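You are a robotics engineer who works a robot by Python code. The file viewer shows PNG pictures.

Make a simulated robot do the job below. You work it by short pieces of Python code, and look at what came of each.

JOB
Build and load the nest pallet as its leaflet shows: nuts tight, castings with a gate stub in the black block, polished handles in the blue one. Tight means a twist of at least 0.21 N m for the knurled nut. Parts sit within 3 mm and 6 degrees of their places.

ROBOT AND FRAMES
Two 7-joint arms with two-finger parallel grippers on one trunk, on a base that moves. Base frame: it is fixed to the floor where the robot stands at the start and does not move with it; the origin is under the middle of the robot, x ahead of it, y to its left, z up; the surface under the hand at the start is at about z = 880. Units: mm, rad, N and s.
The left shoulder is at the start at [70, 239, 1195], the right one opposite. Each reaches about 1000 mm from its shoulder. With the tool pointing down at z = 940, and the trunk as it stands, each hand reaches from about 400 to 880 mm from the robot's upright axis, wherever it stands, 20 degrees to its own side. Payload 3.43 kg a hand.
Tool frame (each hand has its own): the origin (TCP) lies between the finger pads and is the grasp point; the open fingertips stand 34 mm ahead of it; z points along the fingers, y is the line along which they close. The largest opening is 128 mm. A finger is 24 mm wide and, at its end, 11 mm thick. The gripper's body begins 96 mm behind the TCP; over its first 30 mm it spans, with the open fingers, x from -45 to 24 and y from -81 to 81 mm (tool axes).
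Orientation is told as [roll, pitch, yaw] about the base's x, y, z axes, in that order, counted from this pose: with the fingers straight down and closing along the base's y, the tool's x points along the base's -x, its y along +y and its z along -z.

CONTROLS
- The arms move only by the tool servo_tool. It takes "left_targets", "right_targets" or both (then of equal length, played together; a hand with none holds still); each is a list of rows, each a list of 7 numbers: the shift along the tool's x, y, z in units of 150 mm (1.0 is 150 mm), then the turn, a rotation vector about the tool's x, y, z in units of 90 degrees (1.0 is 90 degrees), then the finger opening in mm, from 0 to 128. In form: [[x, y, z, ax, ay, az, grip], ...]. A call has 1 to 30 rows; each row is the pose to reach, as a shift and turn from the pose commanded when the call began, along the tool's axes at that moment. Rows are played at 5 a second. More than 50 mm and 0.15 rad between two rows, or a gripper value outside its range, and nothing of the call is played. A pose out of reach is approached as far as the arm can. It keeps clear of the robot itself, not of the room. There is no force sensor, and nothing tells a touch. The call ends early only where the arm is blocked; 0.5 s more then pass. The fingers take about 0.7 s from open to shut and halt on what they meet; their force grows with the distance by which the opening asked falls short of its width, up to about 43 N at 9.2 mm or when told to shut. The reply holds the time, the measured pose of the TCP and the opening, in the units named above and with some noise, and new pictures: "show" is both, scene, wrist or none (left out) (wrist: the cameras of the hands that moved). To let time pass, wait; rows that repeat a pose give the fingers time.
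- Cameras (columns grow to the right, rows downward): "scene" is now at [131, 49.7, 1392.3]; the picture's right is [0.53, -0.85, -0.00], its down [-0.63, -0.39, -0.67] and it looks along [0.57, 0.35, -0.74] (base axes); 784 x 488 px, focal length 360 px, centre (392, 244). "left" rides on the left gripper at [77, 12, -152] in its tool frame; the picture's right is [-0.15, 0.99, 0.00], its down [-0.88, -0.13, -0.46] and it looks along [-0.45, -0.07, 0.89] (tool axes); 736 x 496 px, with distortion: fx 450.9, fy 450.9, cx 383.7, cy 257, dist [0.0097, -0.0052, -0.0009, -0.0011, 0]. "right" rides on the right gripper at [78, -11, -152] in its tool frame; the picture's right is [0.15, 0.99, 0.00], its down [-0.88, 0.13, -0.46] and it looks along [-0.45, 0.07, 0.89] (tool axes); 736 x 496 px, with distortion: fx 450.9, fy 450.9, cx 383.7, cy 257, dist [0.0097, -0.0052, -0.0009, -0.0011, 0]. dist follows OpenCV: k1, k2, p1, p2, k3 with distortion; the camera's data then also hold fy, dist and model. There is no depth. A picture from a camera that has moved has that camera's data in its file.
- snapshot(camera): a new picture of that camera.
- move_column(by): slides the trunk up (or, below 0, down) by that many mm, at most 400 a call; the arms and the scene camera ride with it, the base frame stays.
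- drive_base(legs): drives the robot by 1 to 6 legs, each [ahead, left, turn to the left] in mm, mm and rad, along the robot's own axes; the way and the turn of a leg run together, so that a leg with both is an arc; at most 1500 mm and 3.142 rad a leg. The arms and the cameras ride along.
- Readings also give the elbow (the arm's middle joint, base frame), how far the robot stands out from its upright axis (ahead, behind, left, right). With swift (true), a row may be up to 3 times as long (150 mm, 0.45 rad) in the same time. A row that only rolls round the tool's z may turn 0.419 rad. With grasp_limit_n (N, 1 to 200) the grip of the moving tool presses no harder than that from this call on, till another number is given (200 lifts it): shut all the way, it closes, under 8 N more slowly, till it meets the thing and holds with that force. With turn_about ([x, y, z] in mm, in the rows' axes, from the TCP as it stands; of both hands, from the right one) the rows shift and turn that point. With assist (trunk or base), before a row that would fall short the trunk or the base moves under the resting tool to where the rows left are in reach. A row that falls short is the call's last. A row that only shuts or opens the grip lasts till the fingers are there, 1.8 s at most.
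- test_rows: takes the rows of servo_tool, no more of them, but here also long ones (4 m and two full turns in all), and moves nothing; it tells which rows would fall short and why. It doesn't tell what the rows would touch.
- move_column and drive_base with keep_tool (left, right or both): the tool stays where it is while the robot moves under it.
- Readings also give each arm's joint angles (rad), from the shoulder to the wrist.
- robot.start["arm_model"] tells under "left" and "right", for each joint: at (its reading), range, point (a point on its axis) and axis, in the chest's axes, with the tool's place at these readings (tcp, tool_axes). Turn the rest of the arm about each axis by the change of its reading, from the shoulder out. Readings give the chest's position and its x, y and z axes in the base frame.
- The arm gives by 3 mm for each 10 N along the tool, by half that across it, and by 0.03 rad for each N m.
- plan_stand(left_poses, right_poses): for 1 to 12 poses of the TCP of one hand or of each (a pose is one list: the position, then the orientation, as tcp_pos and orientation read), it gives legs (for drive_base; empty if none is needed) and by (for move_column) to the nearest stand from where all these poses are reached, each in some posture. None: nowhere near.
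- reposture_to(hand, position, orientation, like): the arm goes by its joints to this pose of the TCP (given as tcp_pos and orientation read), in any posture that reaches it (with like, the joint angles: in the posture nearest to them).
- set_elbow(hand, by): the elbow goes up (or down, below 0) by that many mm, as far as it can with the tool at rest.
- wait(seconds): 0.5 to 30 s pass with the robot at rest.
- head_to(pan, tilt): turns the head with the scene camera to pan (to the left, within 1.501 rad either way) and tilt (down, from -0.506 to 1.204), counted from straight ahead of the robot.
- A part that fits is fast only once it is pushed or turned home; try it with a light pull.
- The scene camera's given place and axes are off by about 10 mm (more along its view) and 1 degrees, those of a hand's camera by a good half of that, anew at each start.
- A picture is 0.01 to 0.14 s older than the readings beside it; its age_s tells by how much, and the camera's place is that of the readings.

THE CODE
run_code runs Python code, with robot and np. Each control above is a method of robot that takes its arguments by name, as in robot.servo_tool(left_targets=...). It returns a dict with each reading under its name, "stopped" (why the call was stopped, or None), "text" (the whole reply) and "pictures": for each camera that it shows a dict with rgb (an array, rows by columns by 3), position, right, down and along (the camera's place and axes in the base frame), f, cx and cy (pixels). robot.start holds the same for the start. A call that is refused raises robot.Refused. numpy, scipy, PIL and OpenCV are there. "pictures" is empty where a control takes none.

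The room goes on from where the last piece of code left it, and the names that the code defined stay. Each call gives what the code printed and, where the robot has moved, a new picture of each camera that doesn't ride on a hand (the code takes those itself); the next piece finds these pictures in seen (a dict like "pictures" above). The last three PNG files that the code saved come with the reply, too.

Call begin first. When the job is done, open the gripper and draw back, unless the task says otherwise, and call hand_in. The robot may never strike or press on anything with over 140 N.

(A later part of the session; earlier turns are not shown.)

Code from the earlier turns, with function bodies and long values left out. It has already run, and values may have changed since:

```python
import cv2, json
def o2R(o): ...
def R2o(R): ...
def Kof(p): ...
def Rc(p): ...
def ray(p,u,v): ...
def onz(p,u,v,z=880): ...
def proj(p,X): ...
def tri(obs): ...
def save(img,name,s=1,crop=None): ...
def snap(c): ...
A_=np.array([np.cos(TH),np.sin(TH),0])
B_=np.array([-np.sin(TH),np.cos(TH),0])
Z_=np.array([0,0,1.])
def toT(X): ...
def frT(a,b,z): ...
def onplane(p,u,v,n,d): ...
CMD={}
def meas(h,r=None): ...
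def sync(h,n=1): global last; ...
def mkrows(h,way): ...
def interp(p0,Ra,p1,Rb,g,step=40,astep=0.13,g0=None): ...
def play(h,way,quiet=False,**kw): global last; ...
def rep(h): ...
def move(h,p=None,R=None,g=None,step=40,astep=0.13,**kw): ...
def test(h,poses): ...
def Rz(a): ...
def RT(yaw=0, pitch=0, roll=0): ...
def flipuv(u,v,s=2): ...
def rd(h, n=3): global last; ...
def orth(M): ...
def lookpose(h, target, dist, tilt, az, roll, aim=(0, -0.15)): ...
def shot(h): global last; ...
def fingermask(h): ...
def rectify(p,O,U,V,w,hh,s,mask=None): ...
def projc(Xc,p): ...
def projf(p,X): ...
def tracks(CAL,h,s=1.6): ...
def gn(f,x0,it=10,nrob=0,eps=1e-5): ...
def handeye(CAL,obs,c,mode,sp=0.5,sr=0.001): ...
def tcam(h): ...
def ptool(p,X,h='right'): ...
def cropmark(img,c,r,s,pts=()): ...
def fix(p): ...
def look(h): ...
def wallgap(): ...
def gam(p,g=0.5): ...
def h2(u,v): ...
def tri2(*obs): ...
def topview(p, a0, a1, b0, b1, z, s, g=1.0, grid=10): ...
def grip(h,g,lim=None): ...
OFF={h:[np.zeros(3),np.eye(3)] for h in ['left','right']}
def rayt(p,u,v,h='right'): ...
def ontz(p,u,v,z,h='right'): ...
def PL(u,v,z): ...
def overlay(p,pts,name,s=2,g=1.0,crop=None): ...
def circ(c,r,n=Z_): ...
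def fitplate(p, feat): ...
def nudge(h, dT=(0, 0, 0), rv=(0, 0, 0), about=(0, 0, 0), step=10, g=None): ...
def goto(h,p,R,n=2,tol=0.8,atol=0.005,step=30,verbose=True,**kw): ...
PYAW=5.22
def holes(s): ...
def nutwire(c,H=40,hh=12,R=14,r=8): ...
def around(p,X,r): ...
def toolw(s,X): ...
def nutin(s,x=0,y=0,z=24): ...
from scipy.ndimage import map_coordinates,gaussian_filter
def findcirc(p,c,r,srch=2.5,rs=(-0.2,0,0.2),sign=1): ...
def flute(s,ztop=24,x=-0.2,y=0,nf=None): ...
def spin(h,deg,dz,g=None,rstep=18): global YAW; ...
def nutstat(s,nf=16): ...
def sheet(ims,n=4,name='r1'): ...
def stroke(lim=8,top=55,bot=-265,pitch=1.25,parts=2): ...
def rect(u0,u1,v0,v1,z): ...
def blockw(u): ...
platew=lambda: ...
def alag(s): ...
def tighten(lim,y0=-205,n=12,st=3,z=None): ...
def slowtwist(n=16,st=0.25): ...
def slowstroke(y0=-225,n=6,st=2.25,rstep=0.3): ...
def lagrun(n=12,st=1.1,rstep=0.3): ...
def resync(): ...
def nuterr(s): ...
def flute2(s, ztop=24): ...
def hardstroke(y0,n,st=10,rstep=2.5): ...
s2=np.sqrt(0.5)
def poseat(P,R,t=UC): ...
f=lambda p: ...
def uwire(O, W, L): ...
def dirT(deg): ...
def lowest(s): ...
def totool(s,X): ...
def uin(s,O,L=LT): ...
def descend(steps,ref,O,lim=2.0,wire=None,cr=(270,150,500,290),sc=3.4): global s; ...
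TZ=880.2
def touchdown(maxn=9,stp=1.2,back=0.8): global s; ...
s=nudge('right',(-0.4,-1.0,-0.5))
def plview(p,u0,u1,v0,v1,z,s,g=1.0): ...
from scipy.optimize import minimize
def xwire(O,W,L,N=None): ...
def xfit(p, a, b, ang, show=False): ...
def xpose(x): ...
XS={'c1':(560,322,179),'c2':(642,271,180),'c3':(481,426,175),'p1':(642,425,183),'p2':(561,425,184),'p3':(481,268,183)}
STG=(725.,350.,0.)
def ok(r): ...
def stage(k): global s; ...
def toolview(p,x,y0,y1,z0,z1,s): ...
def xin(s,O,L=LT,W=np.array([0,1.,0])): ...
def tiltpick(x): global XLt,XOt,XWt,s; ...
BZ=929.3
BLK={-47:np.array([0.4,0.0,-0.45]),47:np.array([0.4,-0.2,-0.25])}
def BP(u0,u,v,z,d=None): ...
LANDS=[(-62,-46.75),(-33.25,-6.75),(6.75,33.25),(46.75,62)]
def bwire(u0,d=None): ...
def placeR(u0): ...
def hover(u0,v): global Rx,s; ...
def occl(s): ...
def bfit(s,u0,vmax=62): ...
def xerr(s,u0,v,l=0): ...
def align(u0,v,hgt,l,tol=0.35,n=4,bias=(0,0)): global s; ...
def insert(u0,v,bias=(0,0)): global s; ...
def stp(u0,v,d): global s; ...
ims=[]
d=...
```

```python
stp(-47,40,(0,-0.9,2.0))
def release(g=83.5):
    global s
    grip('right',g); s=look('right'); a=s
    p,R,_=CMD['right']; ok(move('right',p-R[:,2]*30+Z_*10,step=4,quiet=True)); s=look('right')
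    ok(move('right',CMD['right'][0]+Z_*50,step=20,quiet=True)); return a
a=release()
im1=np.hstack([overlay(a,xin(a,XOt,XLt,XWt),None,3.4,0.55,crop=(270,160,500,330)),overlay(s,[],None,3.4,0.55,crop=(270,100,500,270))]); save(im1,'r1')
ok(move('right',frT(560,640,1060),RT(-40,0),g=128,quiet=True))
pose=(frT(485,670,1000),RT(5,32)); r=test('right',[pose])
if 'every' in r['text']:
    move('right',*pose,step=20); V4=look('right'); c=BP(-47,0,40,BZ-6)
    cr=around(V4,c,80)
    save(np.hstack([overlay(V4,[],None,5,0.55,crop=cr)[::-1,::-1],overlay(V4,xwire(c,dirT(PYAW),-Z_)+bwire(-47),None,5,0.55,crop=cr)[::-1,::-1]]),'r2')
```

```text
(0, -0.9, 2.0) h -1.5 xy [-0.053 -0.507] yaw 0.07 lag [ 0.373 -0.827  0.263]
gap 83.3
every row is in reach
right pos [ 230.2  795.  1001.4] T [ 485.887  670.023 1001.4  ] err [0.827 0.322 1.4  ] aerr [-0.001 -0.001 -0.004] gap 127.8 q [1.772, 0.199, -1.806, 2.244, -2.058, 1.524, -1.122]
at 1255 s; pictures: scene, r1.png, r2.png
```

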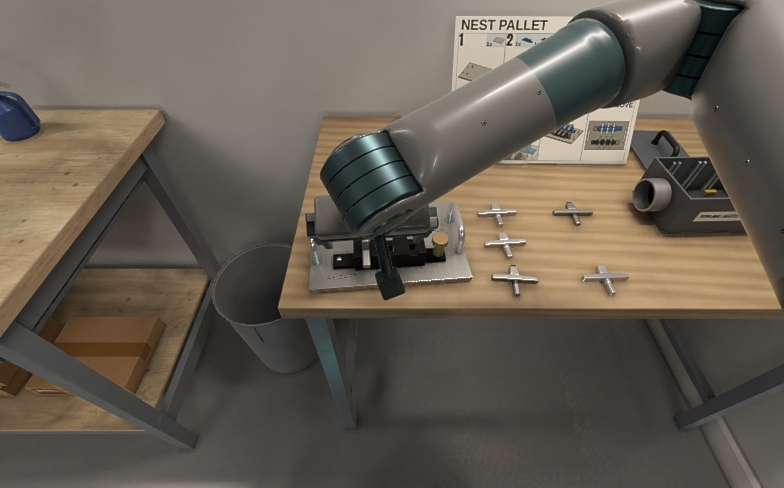

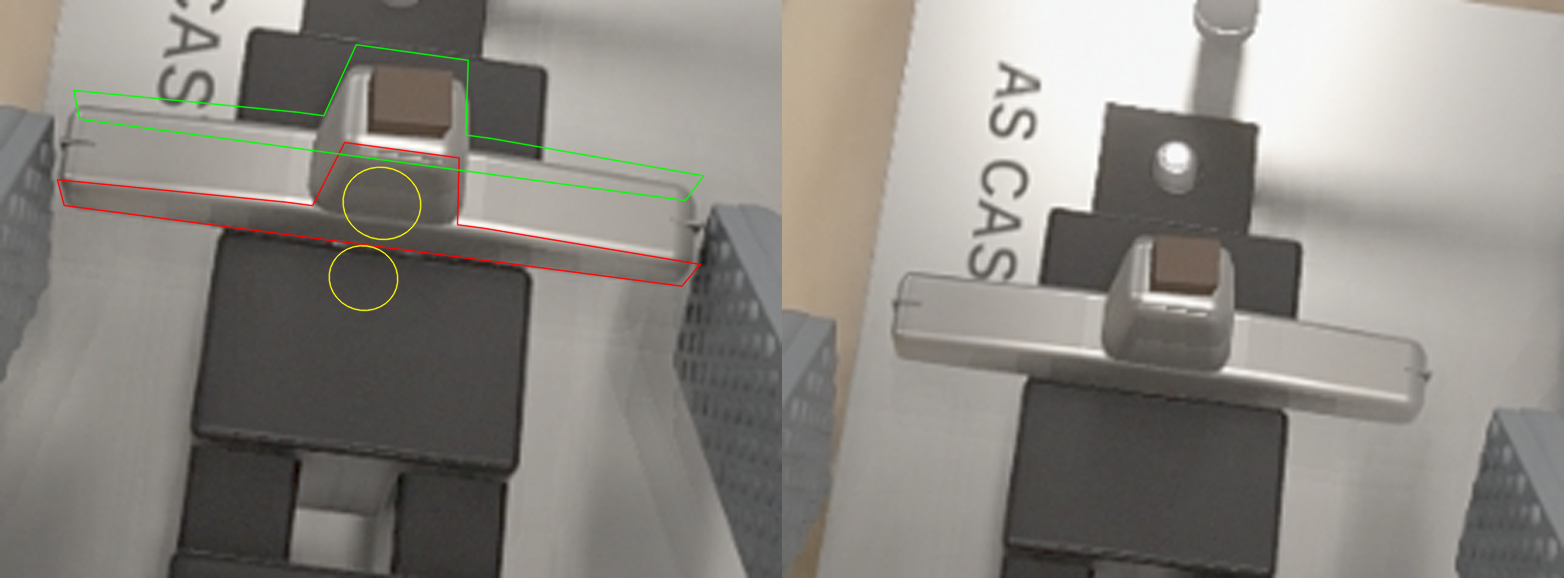

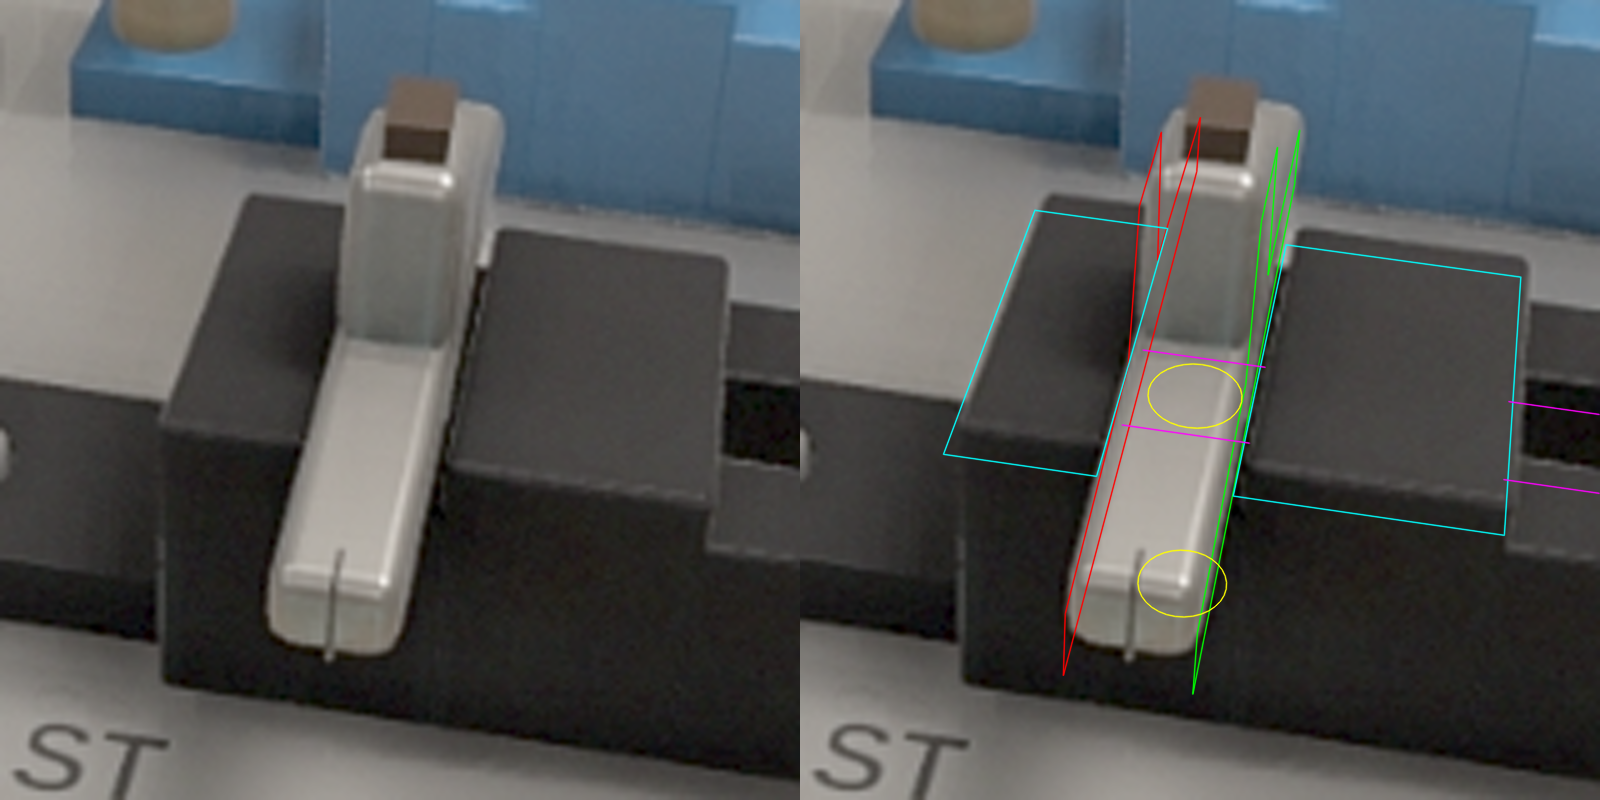

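```python
def f5(u,v): return cr[0]+(800-1-u+0.5)/5-0.5, cr[1]+(800-1-v+0.5)/5-0.5
eu=PL(1,0,0)-PL(0,0,0); ev=PL(0,1,0)-PL(0,0,0)
def uvz(X): return np.array([(X-PL(0,0,0))@eu,(X-PL(0,0,0))@ev,X[2]])
for k,uv in dict(topL=(163,424),botL=(163,682),top2=(708,503),slot=(710,549)).items():
    print(k,uvz(onplane(V4,*f5(*uv),eu,PL(-47+0.4-20,0,0)@eu)))
print('wing end low',uvz(onplane(V4,*f5(330,655),eu,PL(-47+0.2-40,0,0)@eu)),'high',uvz(onplane(V4,*f5(335,582),eu,PL(-47+0.2-39.5,0,0)@eu)))
print('blue bottom',uvz(onplane(V4,*f5(600,212),eu,PL(47+0.4-20,0,0)@eu)))
save(V4['rgb'][::-1,::-1],'r2',2)
```

```text
topL [-66.6    60.03  934.025]
botL [-66.6    60.089 897.846]
top2 [-66.6     7.027 933.529]
slot [-66.6     6.099 927.605]
wing end low [-86.8    39.766 928.311] high [-86.3    39.734 937.002]
blue bottom [ 27.4    20.967 895.406]
at 1255 s; pictures: r2.png
```

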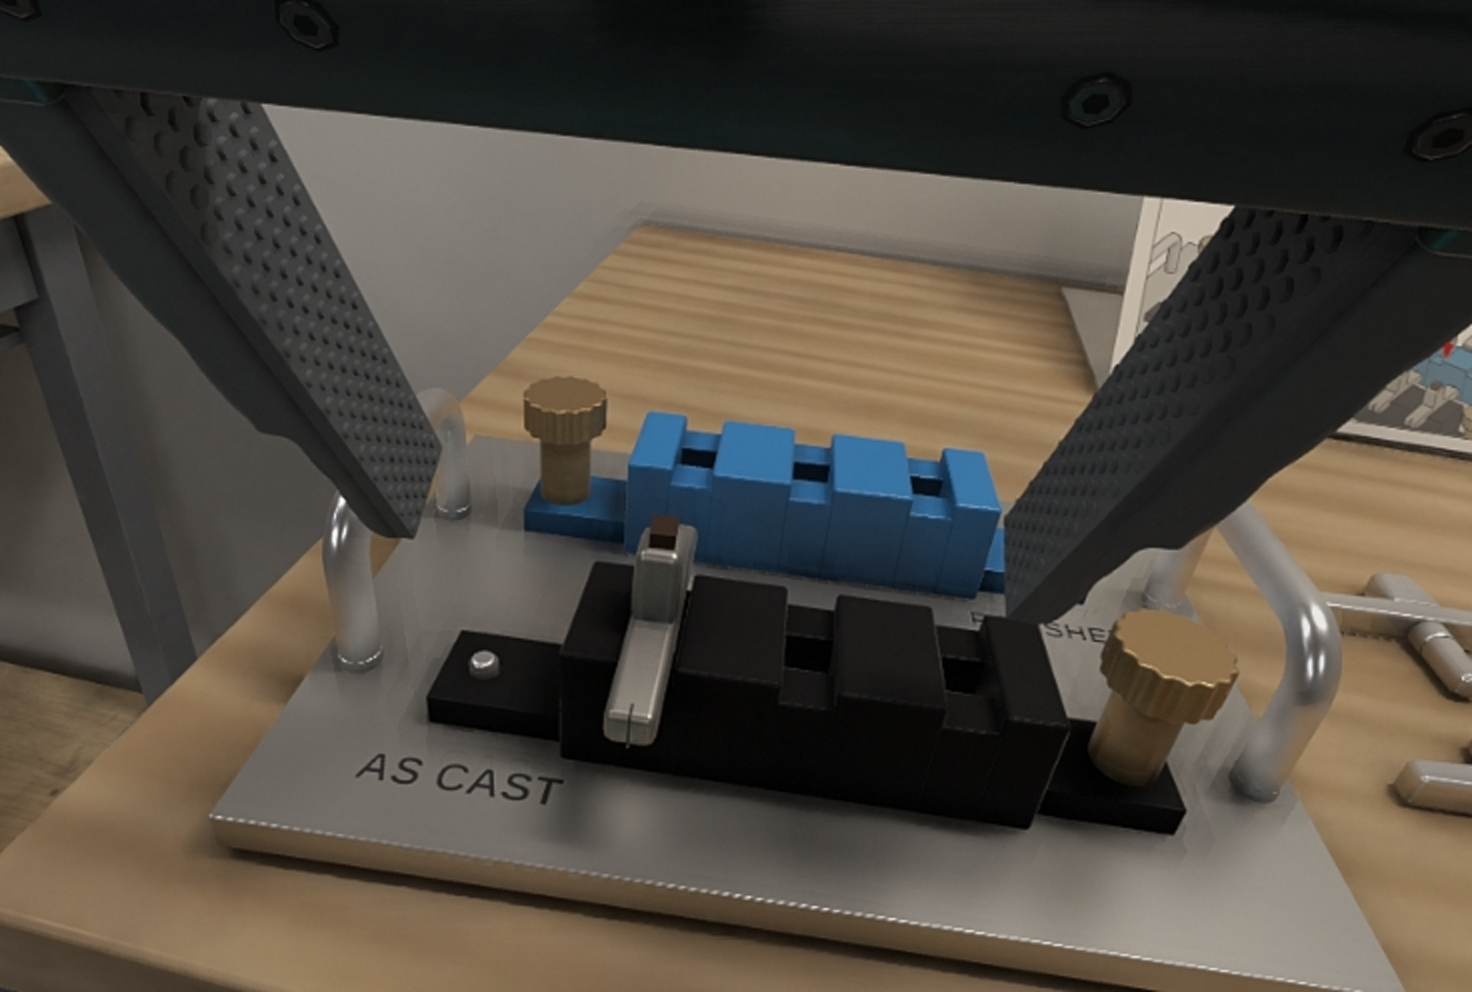

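```python
BZ=930.5
ok(move('right',frT(540,600,1070),RT(0,0),quiet=True))
ok(move('right',frT(560,400,1050),RT(-90,0),quiet=True))
_stage_src=None
def stage(k):
    global s
    x=XS[k]; O,W,L=xpose(x); psi=x[2]-360
    R=RT(psi); p=O+55*L; p[2]=1000
    ok(move('right',np.array([p[0],p[1],1030]),RT(-110),g=128,quiet=True))
    ok(move('right',p,R,quiet=True)); s=look('right')
    x,sc=xfit(s,*x); print(k,'fit',x,sc); a=overlay(s,xwire(*xpose(x)),None,3,crop=around(s,xpose(x)[0],90))
    assert sc>0.25
    O,W,L=xpose(x); R=RT(x[2]-360); p=O-4*L; p[2]=TZ+2+34
    ok(move('right',p+Z_*60+OFF['right'][0],R,g=90,step=25,quiet=True))
    s=goto('right',p+Z_*16,R,step=15,n=1); s=goto('right',p,R,step=6,n=1)
    grip('right',84); r=grip('right',0,25); assert 76<r['right_finger_gap']<81.5
    s=nudge('right',(0,0,12),step=5); b=overlay(s,[],None,3,crop=(290,140,470,320))
    nudge('right',(0,0,60),step=20)
    O2,W2,L2=xpose(STG); p2=O2-4*L2; p2[2]=p[2]
    ok(move('right',(p+p2)/2+Z_*80,RT(-90),step=30,quiet=True))
    ok(move('right',p2+Z_*50+OFF['right'][0],RT(STG[2]),step=30,quiet=True))
    s=goto('right',p2+Z_*6,RT(STG[2]),step=15,n=1)
    s=nudge('right',(0,0,-(s['tp'][2]-p2[2])-0.4),step=3)
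    grip('right',92); nudge('right',(0,0,30),step=15)
    pv=O2+55*L2; pv[2]=985
    ok(move('right',pv,RT(0),g=110,step=25,quiet=True)); s=look('right')
    x,sc=xfit(s,*STG); print('staged',x,sc); c=overlay(s,xwire(*xpose(x)),None,3,crop=around(s,xpose(x)[0],90))
    sheet([a,b,c],3,'r0'); assert sc>0.25; return x
xs=stage('c2')
tiltpick(xs)
```

```text
c2 fit [643.157 269.704 179.777] 0.3407443606898547
right at [646.673 270.741 932.71 ] err [-0.484  1.053  0.51 ] aerr [-0.519  2.98  -1.427] it 1 off [0.508 0.787 0.431] gap 89.6
right at [647.643 269.906 916.34 ] err [0.486 0.217 0.14 ] aerr [-0.42   2.758 -1.103] it 0 off [0.316 0.602 0.36 ] gap 89.6
gap 83.8
gap 79.5
right at [720.943 351.269 921.496] err [-0.057  1.269 -0.704] aerr [-0.55   0.484 -1.139] it 1 off [0.205 0.094 0.77 ] gap 79.5
gap 92.5
staged [724.763 351.574  -0.322] 0.38121874067280476
right at [705.917 351.375 935.868] err [ 0.67  -0.308  0.657] aerr [ 3.32   4.396 -1.052] it 1 off [-0.488  0.255  0.277] gap 94.4
right at [705.349 352.29  915.323] err [ 0.102  0.606 -0.888] aerr [-2.343 -5.049 -0.231] it 2 off [-0.311  0.239  0.528] gap 94.4
[(np.float64(881.0), np.float64(-1.23)), (np.float64(881.0), np.float64(-0.04)), (np.float64(880.07), np.float64(0.26)), (np.float64(880.0), np.float64(1.32))]
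corner 881.0831043567824
gap 85.2
gap 79.5
corner 880.9249003008506
in hand [ 5.689 -0.3   33.056] [ 0.001 -1.     0.003] [-0.707  0.001  0.708]
at 1306 s; pictures: scene, r0.png, r1.png
```

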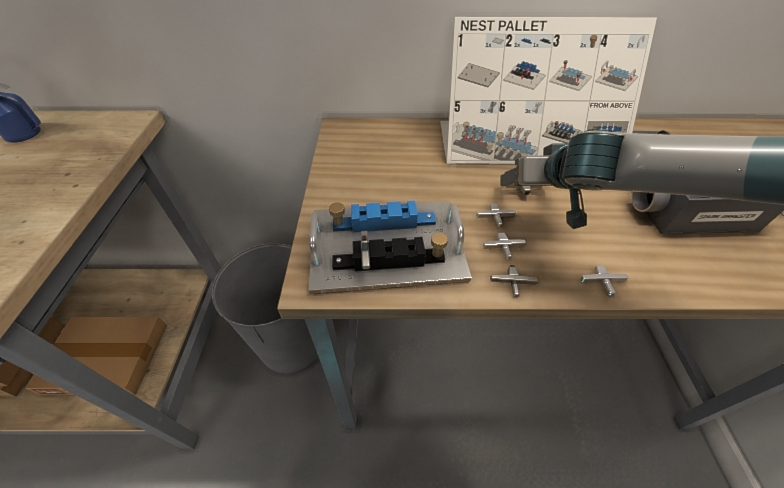

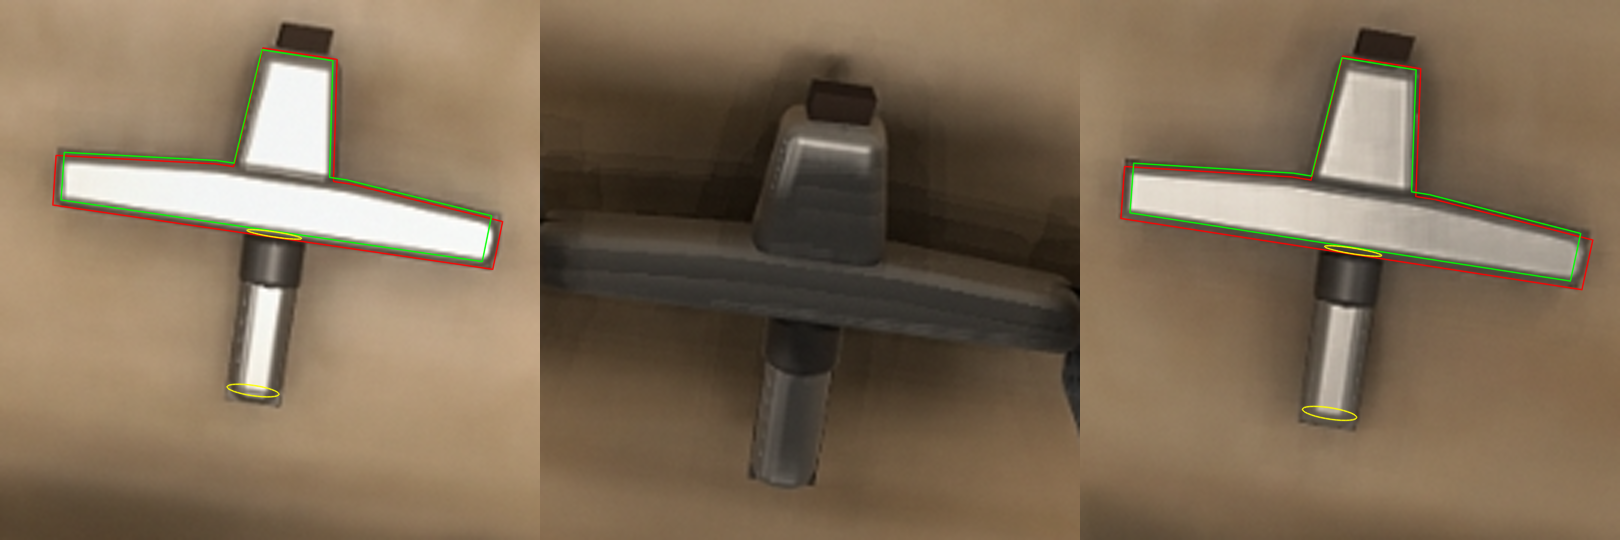

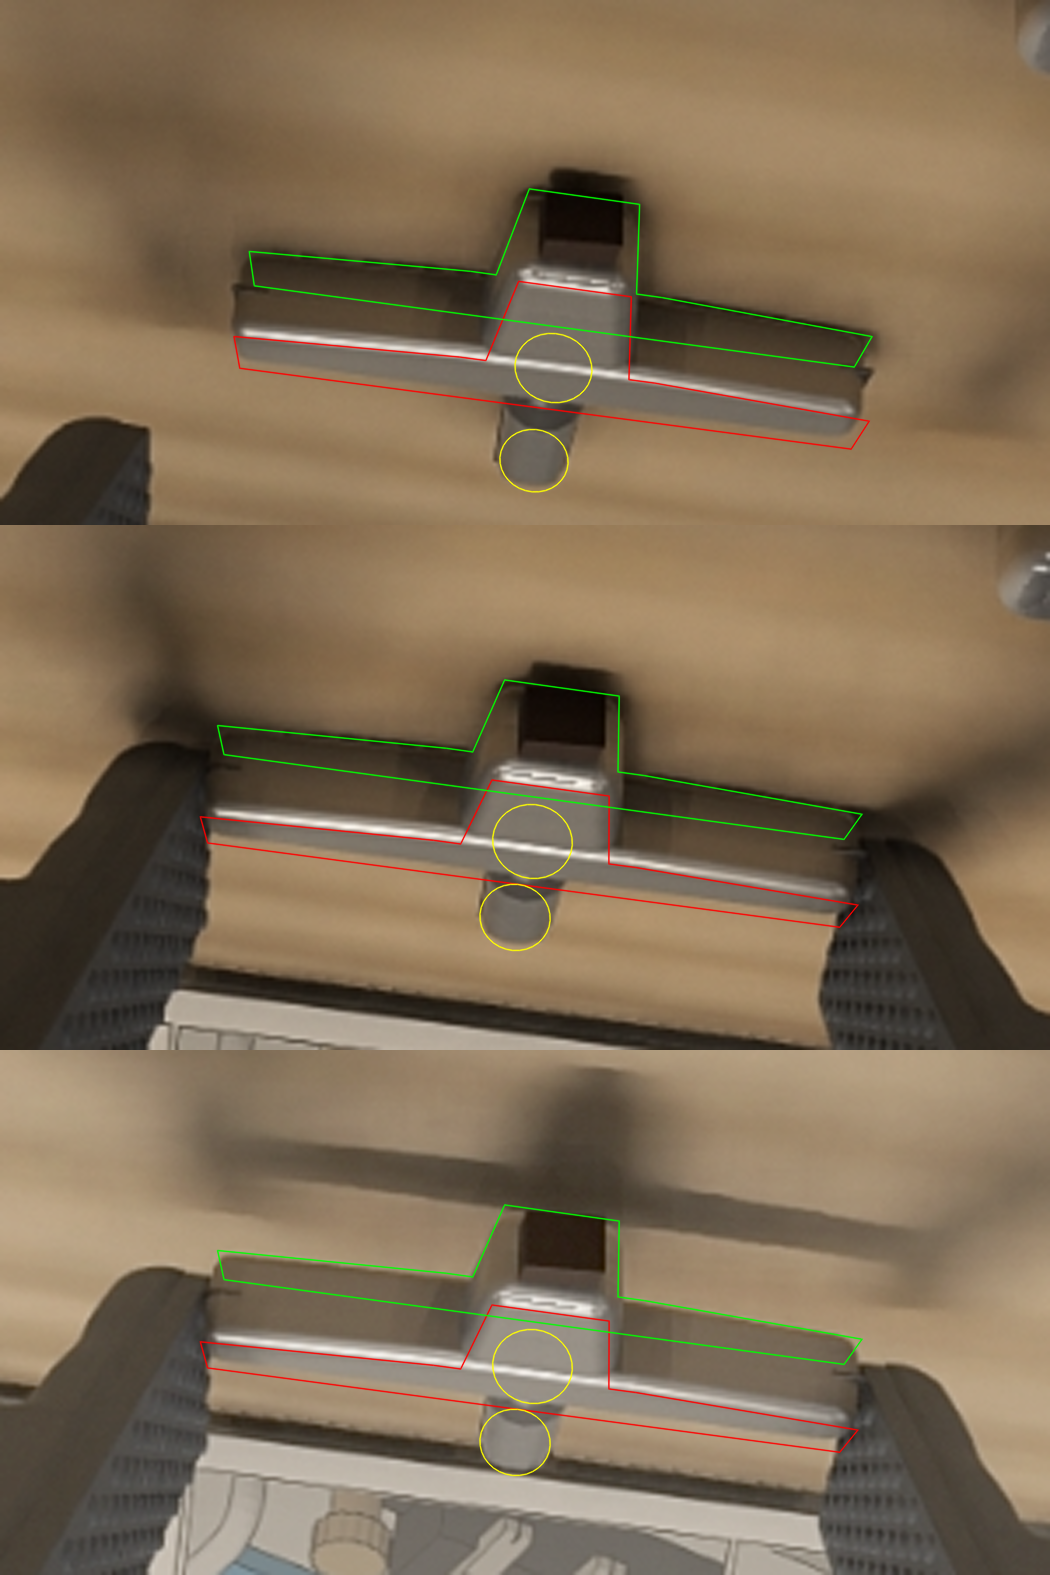

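```python
XOt=XOt+0.35*np.array([s2,0,s2])
def xerr(s,u0,v,l=0):
    d,sc,n=bfit(s,u0,62 if v==40 else v+26); X=toolw(s,XOt+l*XLt)-BP(u0,0,v,BZ,d); Ww=s['tR']@XWt; Ww*=np.sign(Ww@A_)
    ya=np.rad2deg(np.arctan2(Ww@B_,Ww@A_))-PYAW-d[2]
    return toT(X),ya,d,sc,n
BLK[-47]=np.array([0.5,0.3,-0.55])
hover(-47,0)
d=align(-47,0,33,29)
overlay(s,xin(s,XOt,XLt,XWt)+bwire(-47,d),'r0',4,0.55,crop=(270,110,500,380))
print(insert(-47,0,bias=(-0.3,0)))
```

```text
right at [525.101 617.251 995.798] err [ 1.455 -0.31   0.931] aerr [ 0.584 -2.155  4.656] it 1 off [-0.789  0.151 -0.109] gap 79.5
err [ 1.354  0.201 16.92 ] yaw 0.33 blk [ 0.531 -0.238 -0.613] 0.72 124
err [-0.663 -0.126  3.477] yaw 0.44 blk [ 0.598  0.463 -0.786] 0.73 122
err [-0.662  0.43   3.19 ] yaw -0.16 blk [ 0.112  0.171 -0.666] 0.74 122
err [ 0.055 -0.327  2.769] yaw -0.17 blk [-0.006 -1.092 -0.635] 0.73 108
l0 -0.17246520287157446
h 29.9 xy [ 0.308 -0.17 ] yaw -0.15 lag 0.66 gap 79.5
h 26.6 xy [-0.511  0.21 ] yaw -0.25 lag 0.37 gap 79.5
h 23.5 xy [-0.416 -0.11 ] yaw -0.16 lag 0.34 gap 79.5
h 20.0 xy [-0.18   0.153] yaw -0.11 lag -0.25 gap 79.5
h 17.2 xy [0.062 0.319] yaw -0.05 lag 0.97 gap 79.5
h 11.9 xy [ 0.268 -0.045] yaw -0.23 lag 0.68 gap 79.5
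h 6.7 xy [ 0.282 -0.493] yaw -0.27 lag 0.54 gap 79.5
err [ 0.582 -0.493  6.743] yaw -0.27 blk [-0.481  0.297 -0.561] 0.87 122
err [0.642 1.315 3.371] yaw -0.21 blk [ 0.319 -0.36  -0.58 ] 0.87 123
err [-0.268 -0.26   2.844] yaw -0.12 blk [-0.358 -0.472 -0.702] 1.00 103
err [-0.255 -0.232  2.894] yaw -0.11 blk [-0.369 -0.5   -0.713] 1.00 103
h 0.3 xy [-0.325 -0.471] yaw -0.16 lag 0.35 gap 79.5
h -0.5 xy [-0.241 -0.849] yaw -0.15 lag 1.57 gap 79.5
h -2.8 xy [-0.136 -1.11 ] yaw -0.22 lag 1.22 gap 79.5
h -4.5 xy [-0.099 -0.053] yaw -0.17 lag 1.39 gap 79.5
h -4.1 xy [-0.151 -0.173] yaw -0.29 lag 3.61 gap 79.5
-4.145311065169267
at 1337 s; pictures: scene, r0.png, r1.png
```

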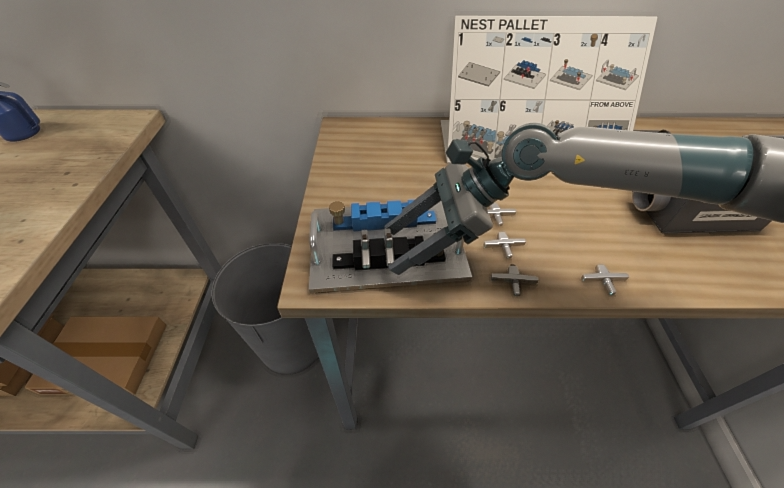

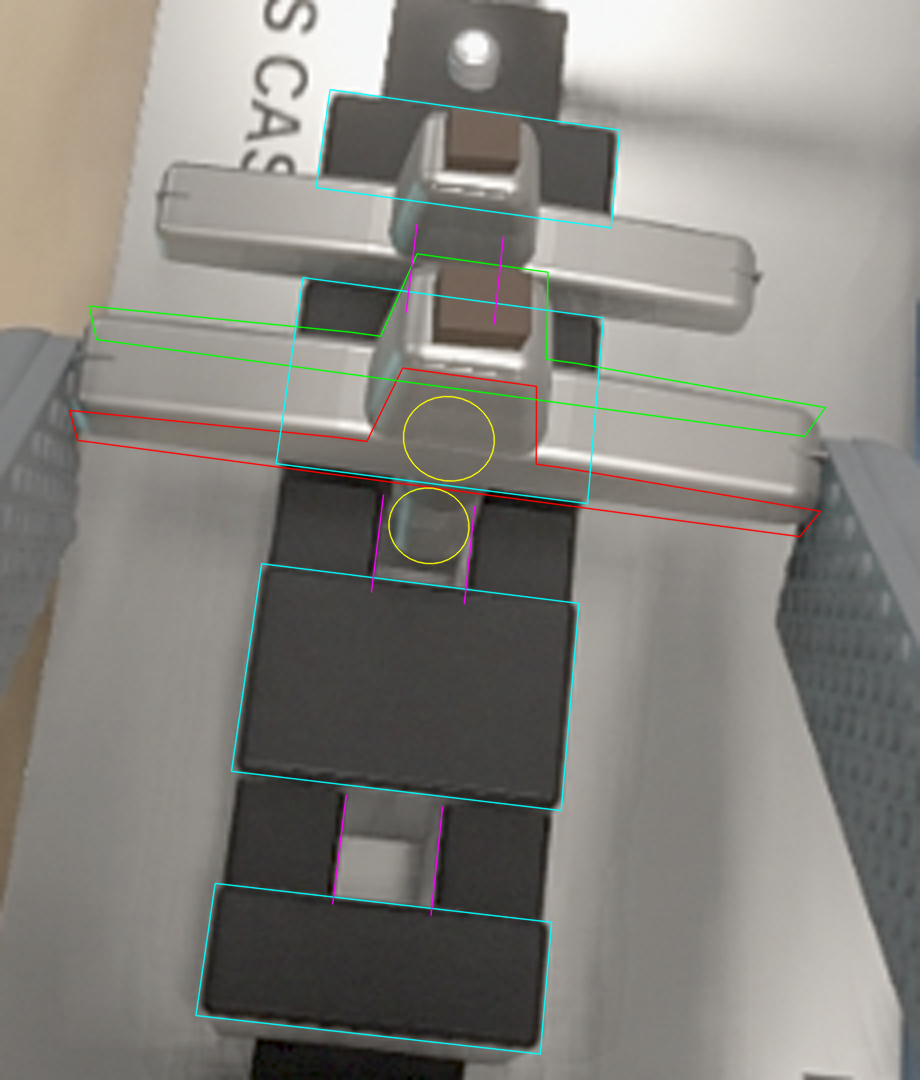

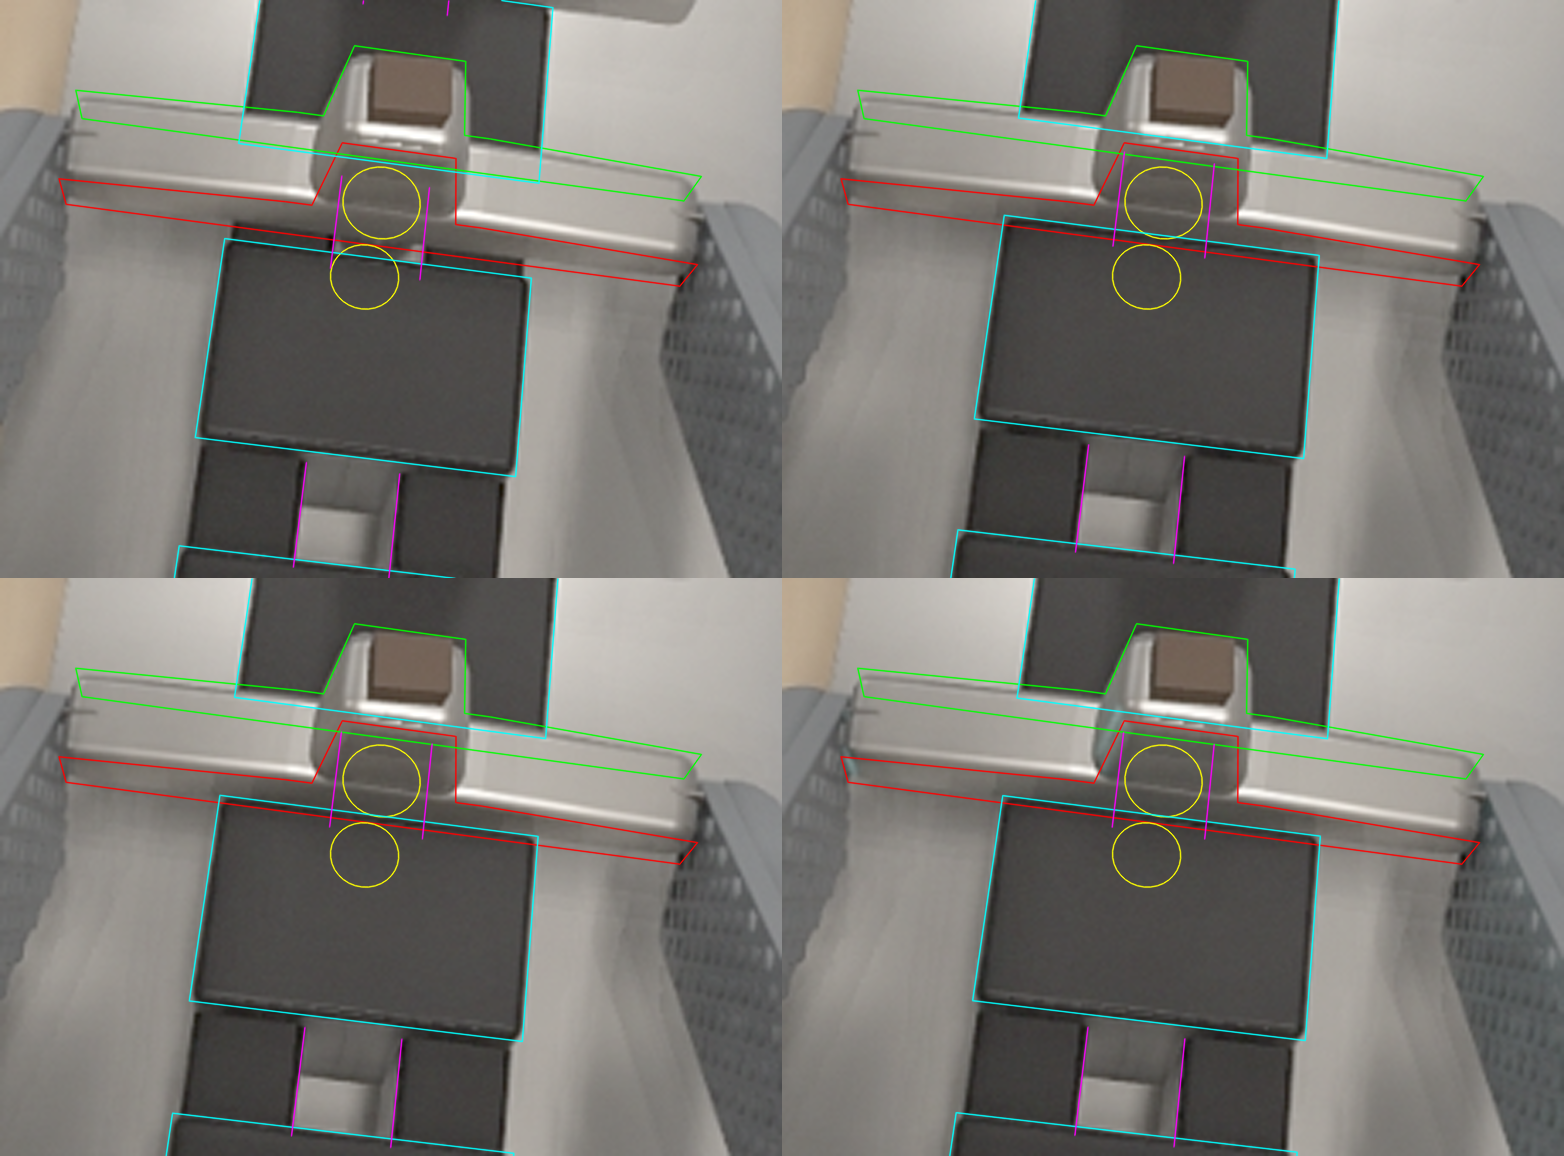

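```python
for d in [(0,0,-2),(0,0,4.5),(0,0,2),(0,0,1.5),(0,0,-2),(0,0,-1.5)]: stp(-47,0,d)
pre=s
a=release()
save(np.hstack([overlay(p,[],None,3.4,0.55,crop=(270,60,500,330)) for p in (pre,a)]),'r1')
ok(move('right',frT(560,640,1060),RT(-40,0),g=128,quiet=True))
move('right',frT(480,650,1000),RT(5,32),step=20); V5=look('right'); c=BP(-47,0,20,BZ-6)
cr=around(V5,c,90)
save(overlay(V5,[],None,5,0.55,crop=cr)[::-1,::-1],'r2')
```

```text
(0, 0, -2) h -4.6 xy [-0.159 -0.125] yaw -0.29 lag [ 0.605 -0.809  5.159]
(0, 0, 4.5) h -4.4 xy [-0.802 -0.622] yaw -0.27 lag [-0.152 -0.586  1.068]
(0, 0, 2) h -4.1 xy [-0.926 -0.732] yaw -0.30 lag [ 0.058 -0.88  -0.556]
(0, 0, 1.5) h -1.1 xy [-0.934 -1.196] yaw -0.31 lag [ 0.055 -0.204  0.915]
(0, 0, -2) h -4.2 xy [-0.814 -1.035] yaw -0.20 lag [-0.131 -0.909 -0.183]
(0, 0, -1.5) h -4.1 xy [-0.825 -1.023] yaw -0.17 lag [-0.101 -0.549  1.327]
gap 83.2
right pos [ 231.1  774.  1002.2] T [ 479.621  649.959 1002.2  ] err [-0.343 -0.167  2.2  ] aerr [ 0.006 -0.    -0.004] gap 128.0 q [1.847, 0.222, -1.89, 2.297, -2.059, 1.443, -1.065]
at 1353 s; pictures: scene, r1.png, r2.png
```

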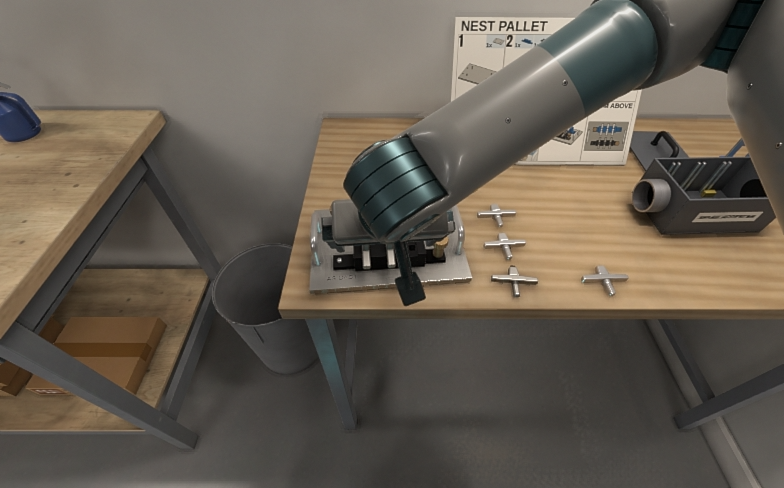

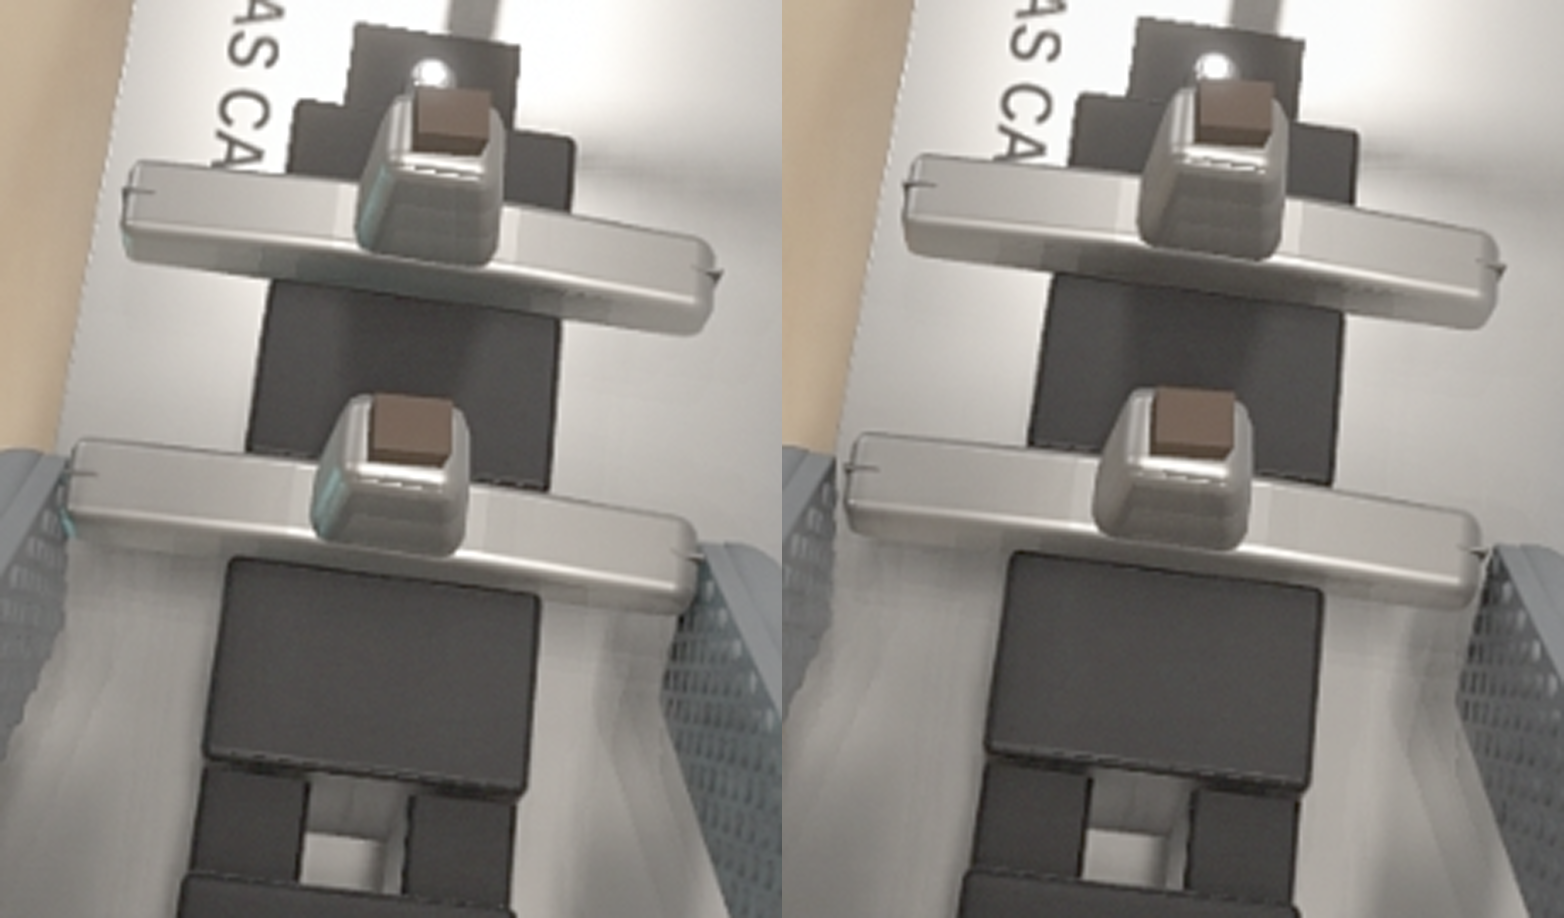

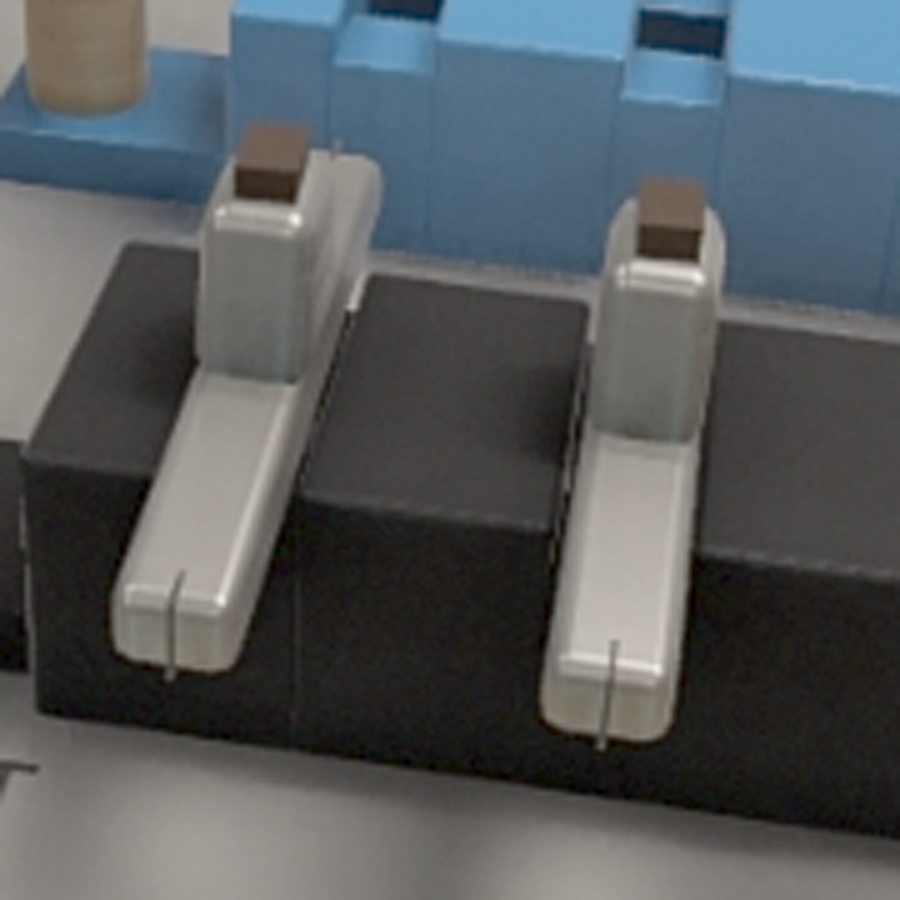

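```python
ok(move('right',frT(540,600,1070),RT(0,0),quiet=True))
ok(move('right',frT(540,460,1060),RT(-90,0),quiet=True))
xs=stage('c3')
tiltpick(xs)
```

```text
c3 fit [479.525 427.161 174.497] 0.3962097071272631
right at [482.888 426.735 932.419] err [-0.619 -0.042  0.219] aerr [-2.496  3.502  1.195] it 1 off [-1.131 -0.024 -0.199] gap 90.0
right at [483.677 426.865 916.839] err [0.171 0.087 0.639] aerr [-1.705  4.112  0.927] it 1 off [-0.837  0.024 -0.516] gap 90.0
gap 83.7
gap 79.3
right at [721.333 350.281 923.392] err [0.333 0.281 1.192] aerr [ 2.07  -0.223 -3.035] it 1 off [-1.116  0.35  -0.789] gap 79.3
gap 92.3
staged [725.296 350.073  -0.29 ] 0.38379684918934065
right at [705.804 350.289 935.302] err [0.024 0.117 0.091] aerr [-1.1    0.279  0.368] it 1 off [-0.482  0.561 -0.192] gap 94.1
right at [706.437 349.31  915.652] err [ 0.656 -0.862 -0.559] aerr [-1.618 -0.282  1.175] it 2 off [-0.248  0.755 -0.353] gap 94.1
[(np.float64(881.17), np.float64(-0.19)), (np.float64(880.02), np.float64(-0.16)), (np.float64(879.95), np.float64(0.97)), (np.float64(880.42), np.float64(2.55))]
corner 881.3990253166286
gap 84.7
gap 79.1
corner 882.3865099439754
in hand [ 8.367 -0.3   32.335] [-0.001 -1.    -0.001] [-0.708 -0.     0.706]
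at 1407 s; pictures: scene, r0.png, r1.png
```

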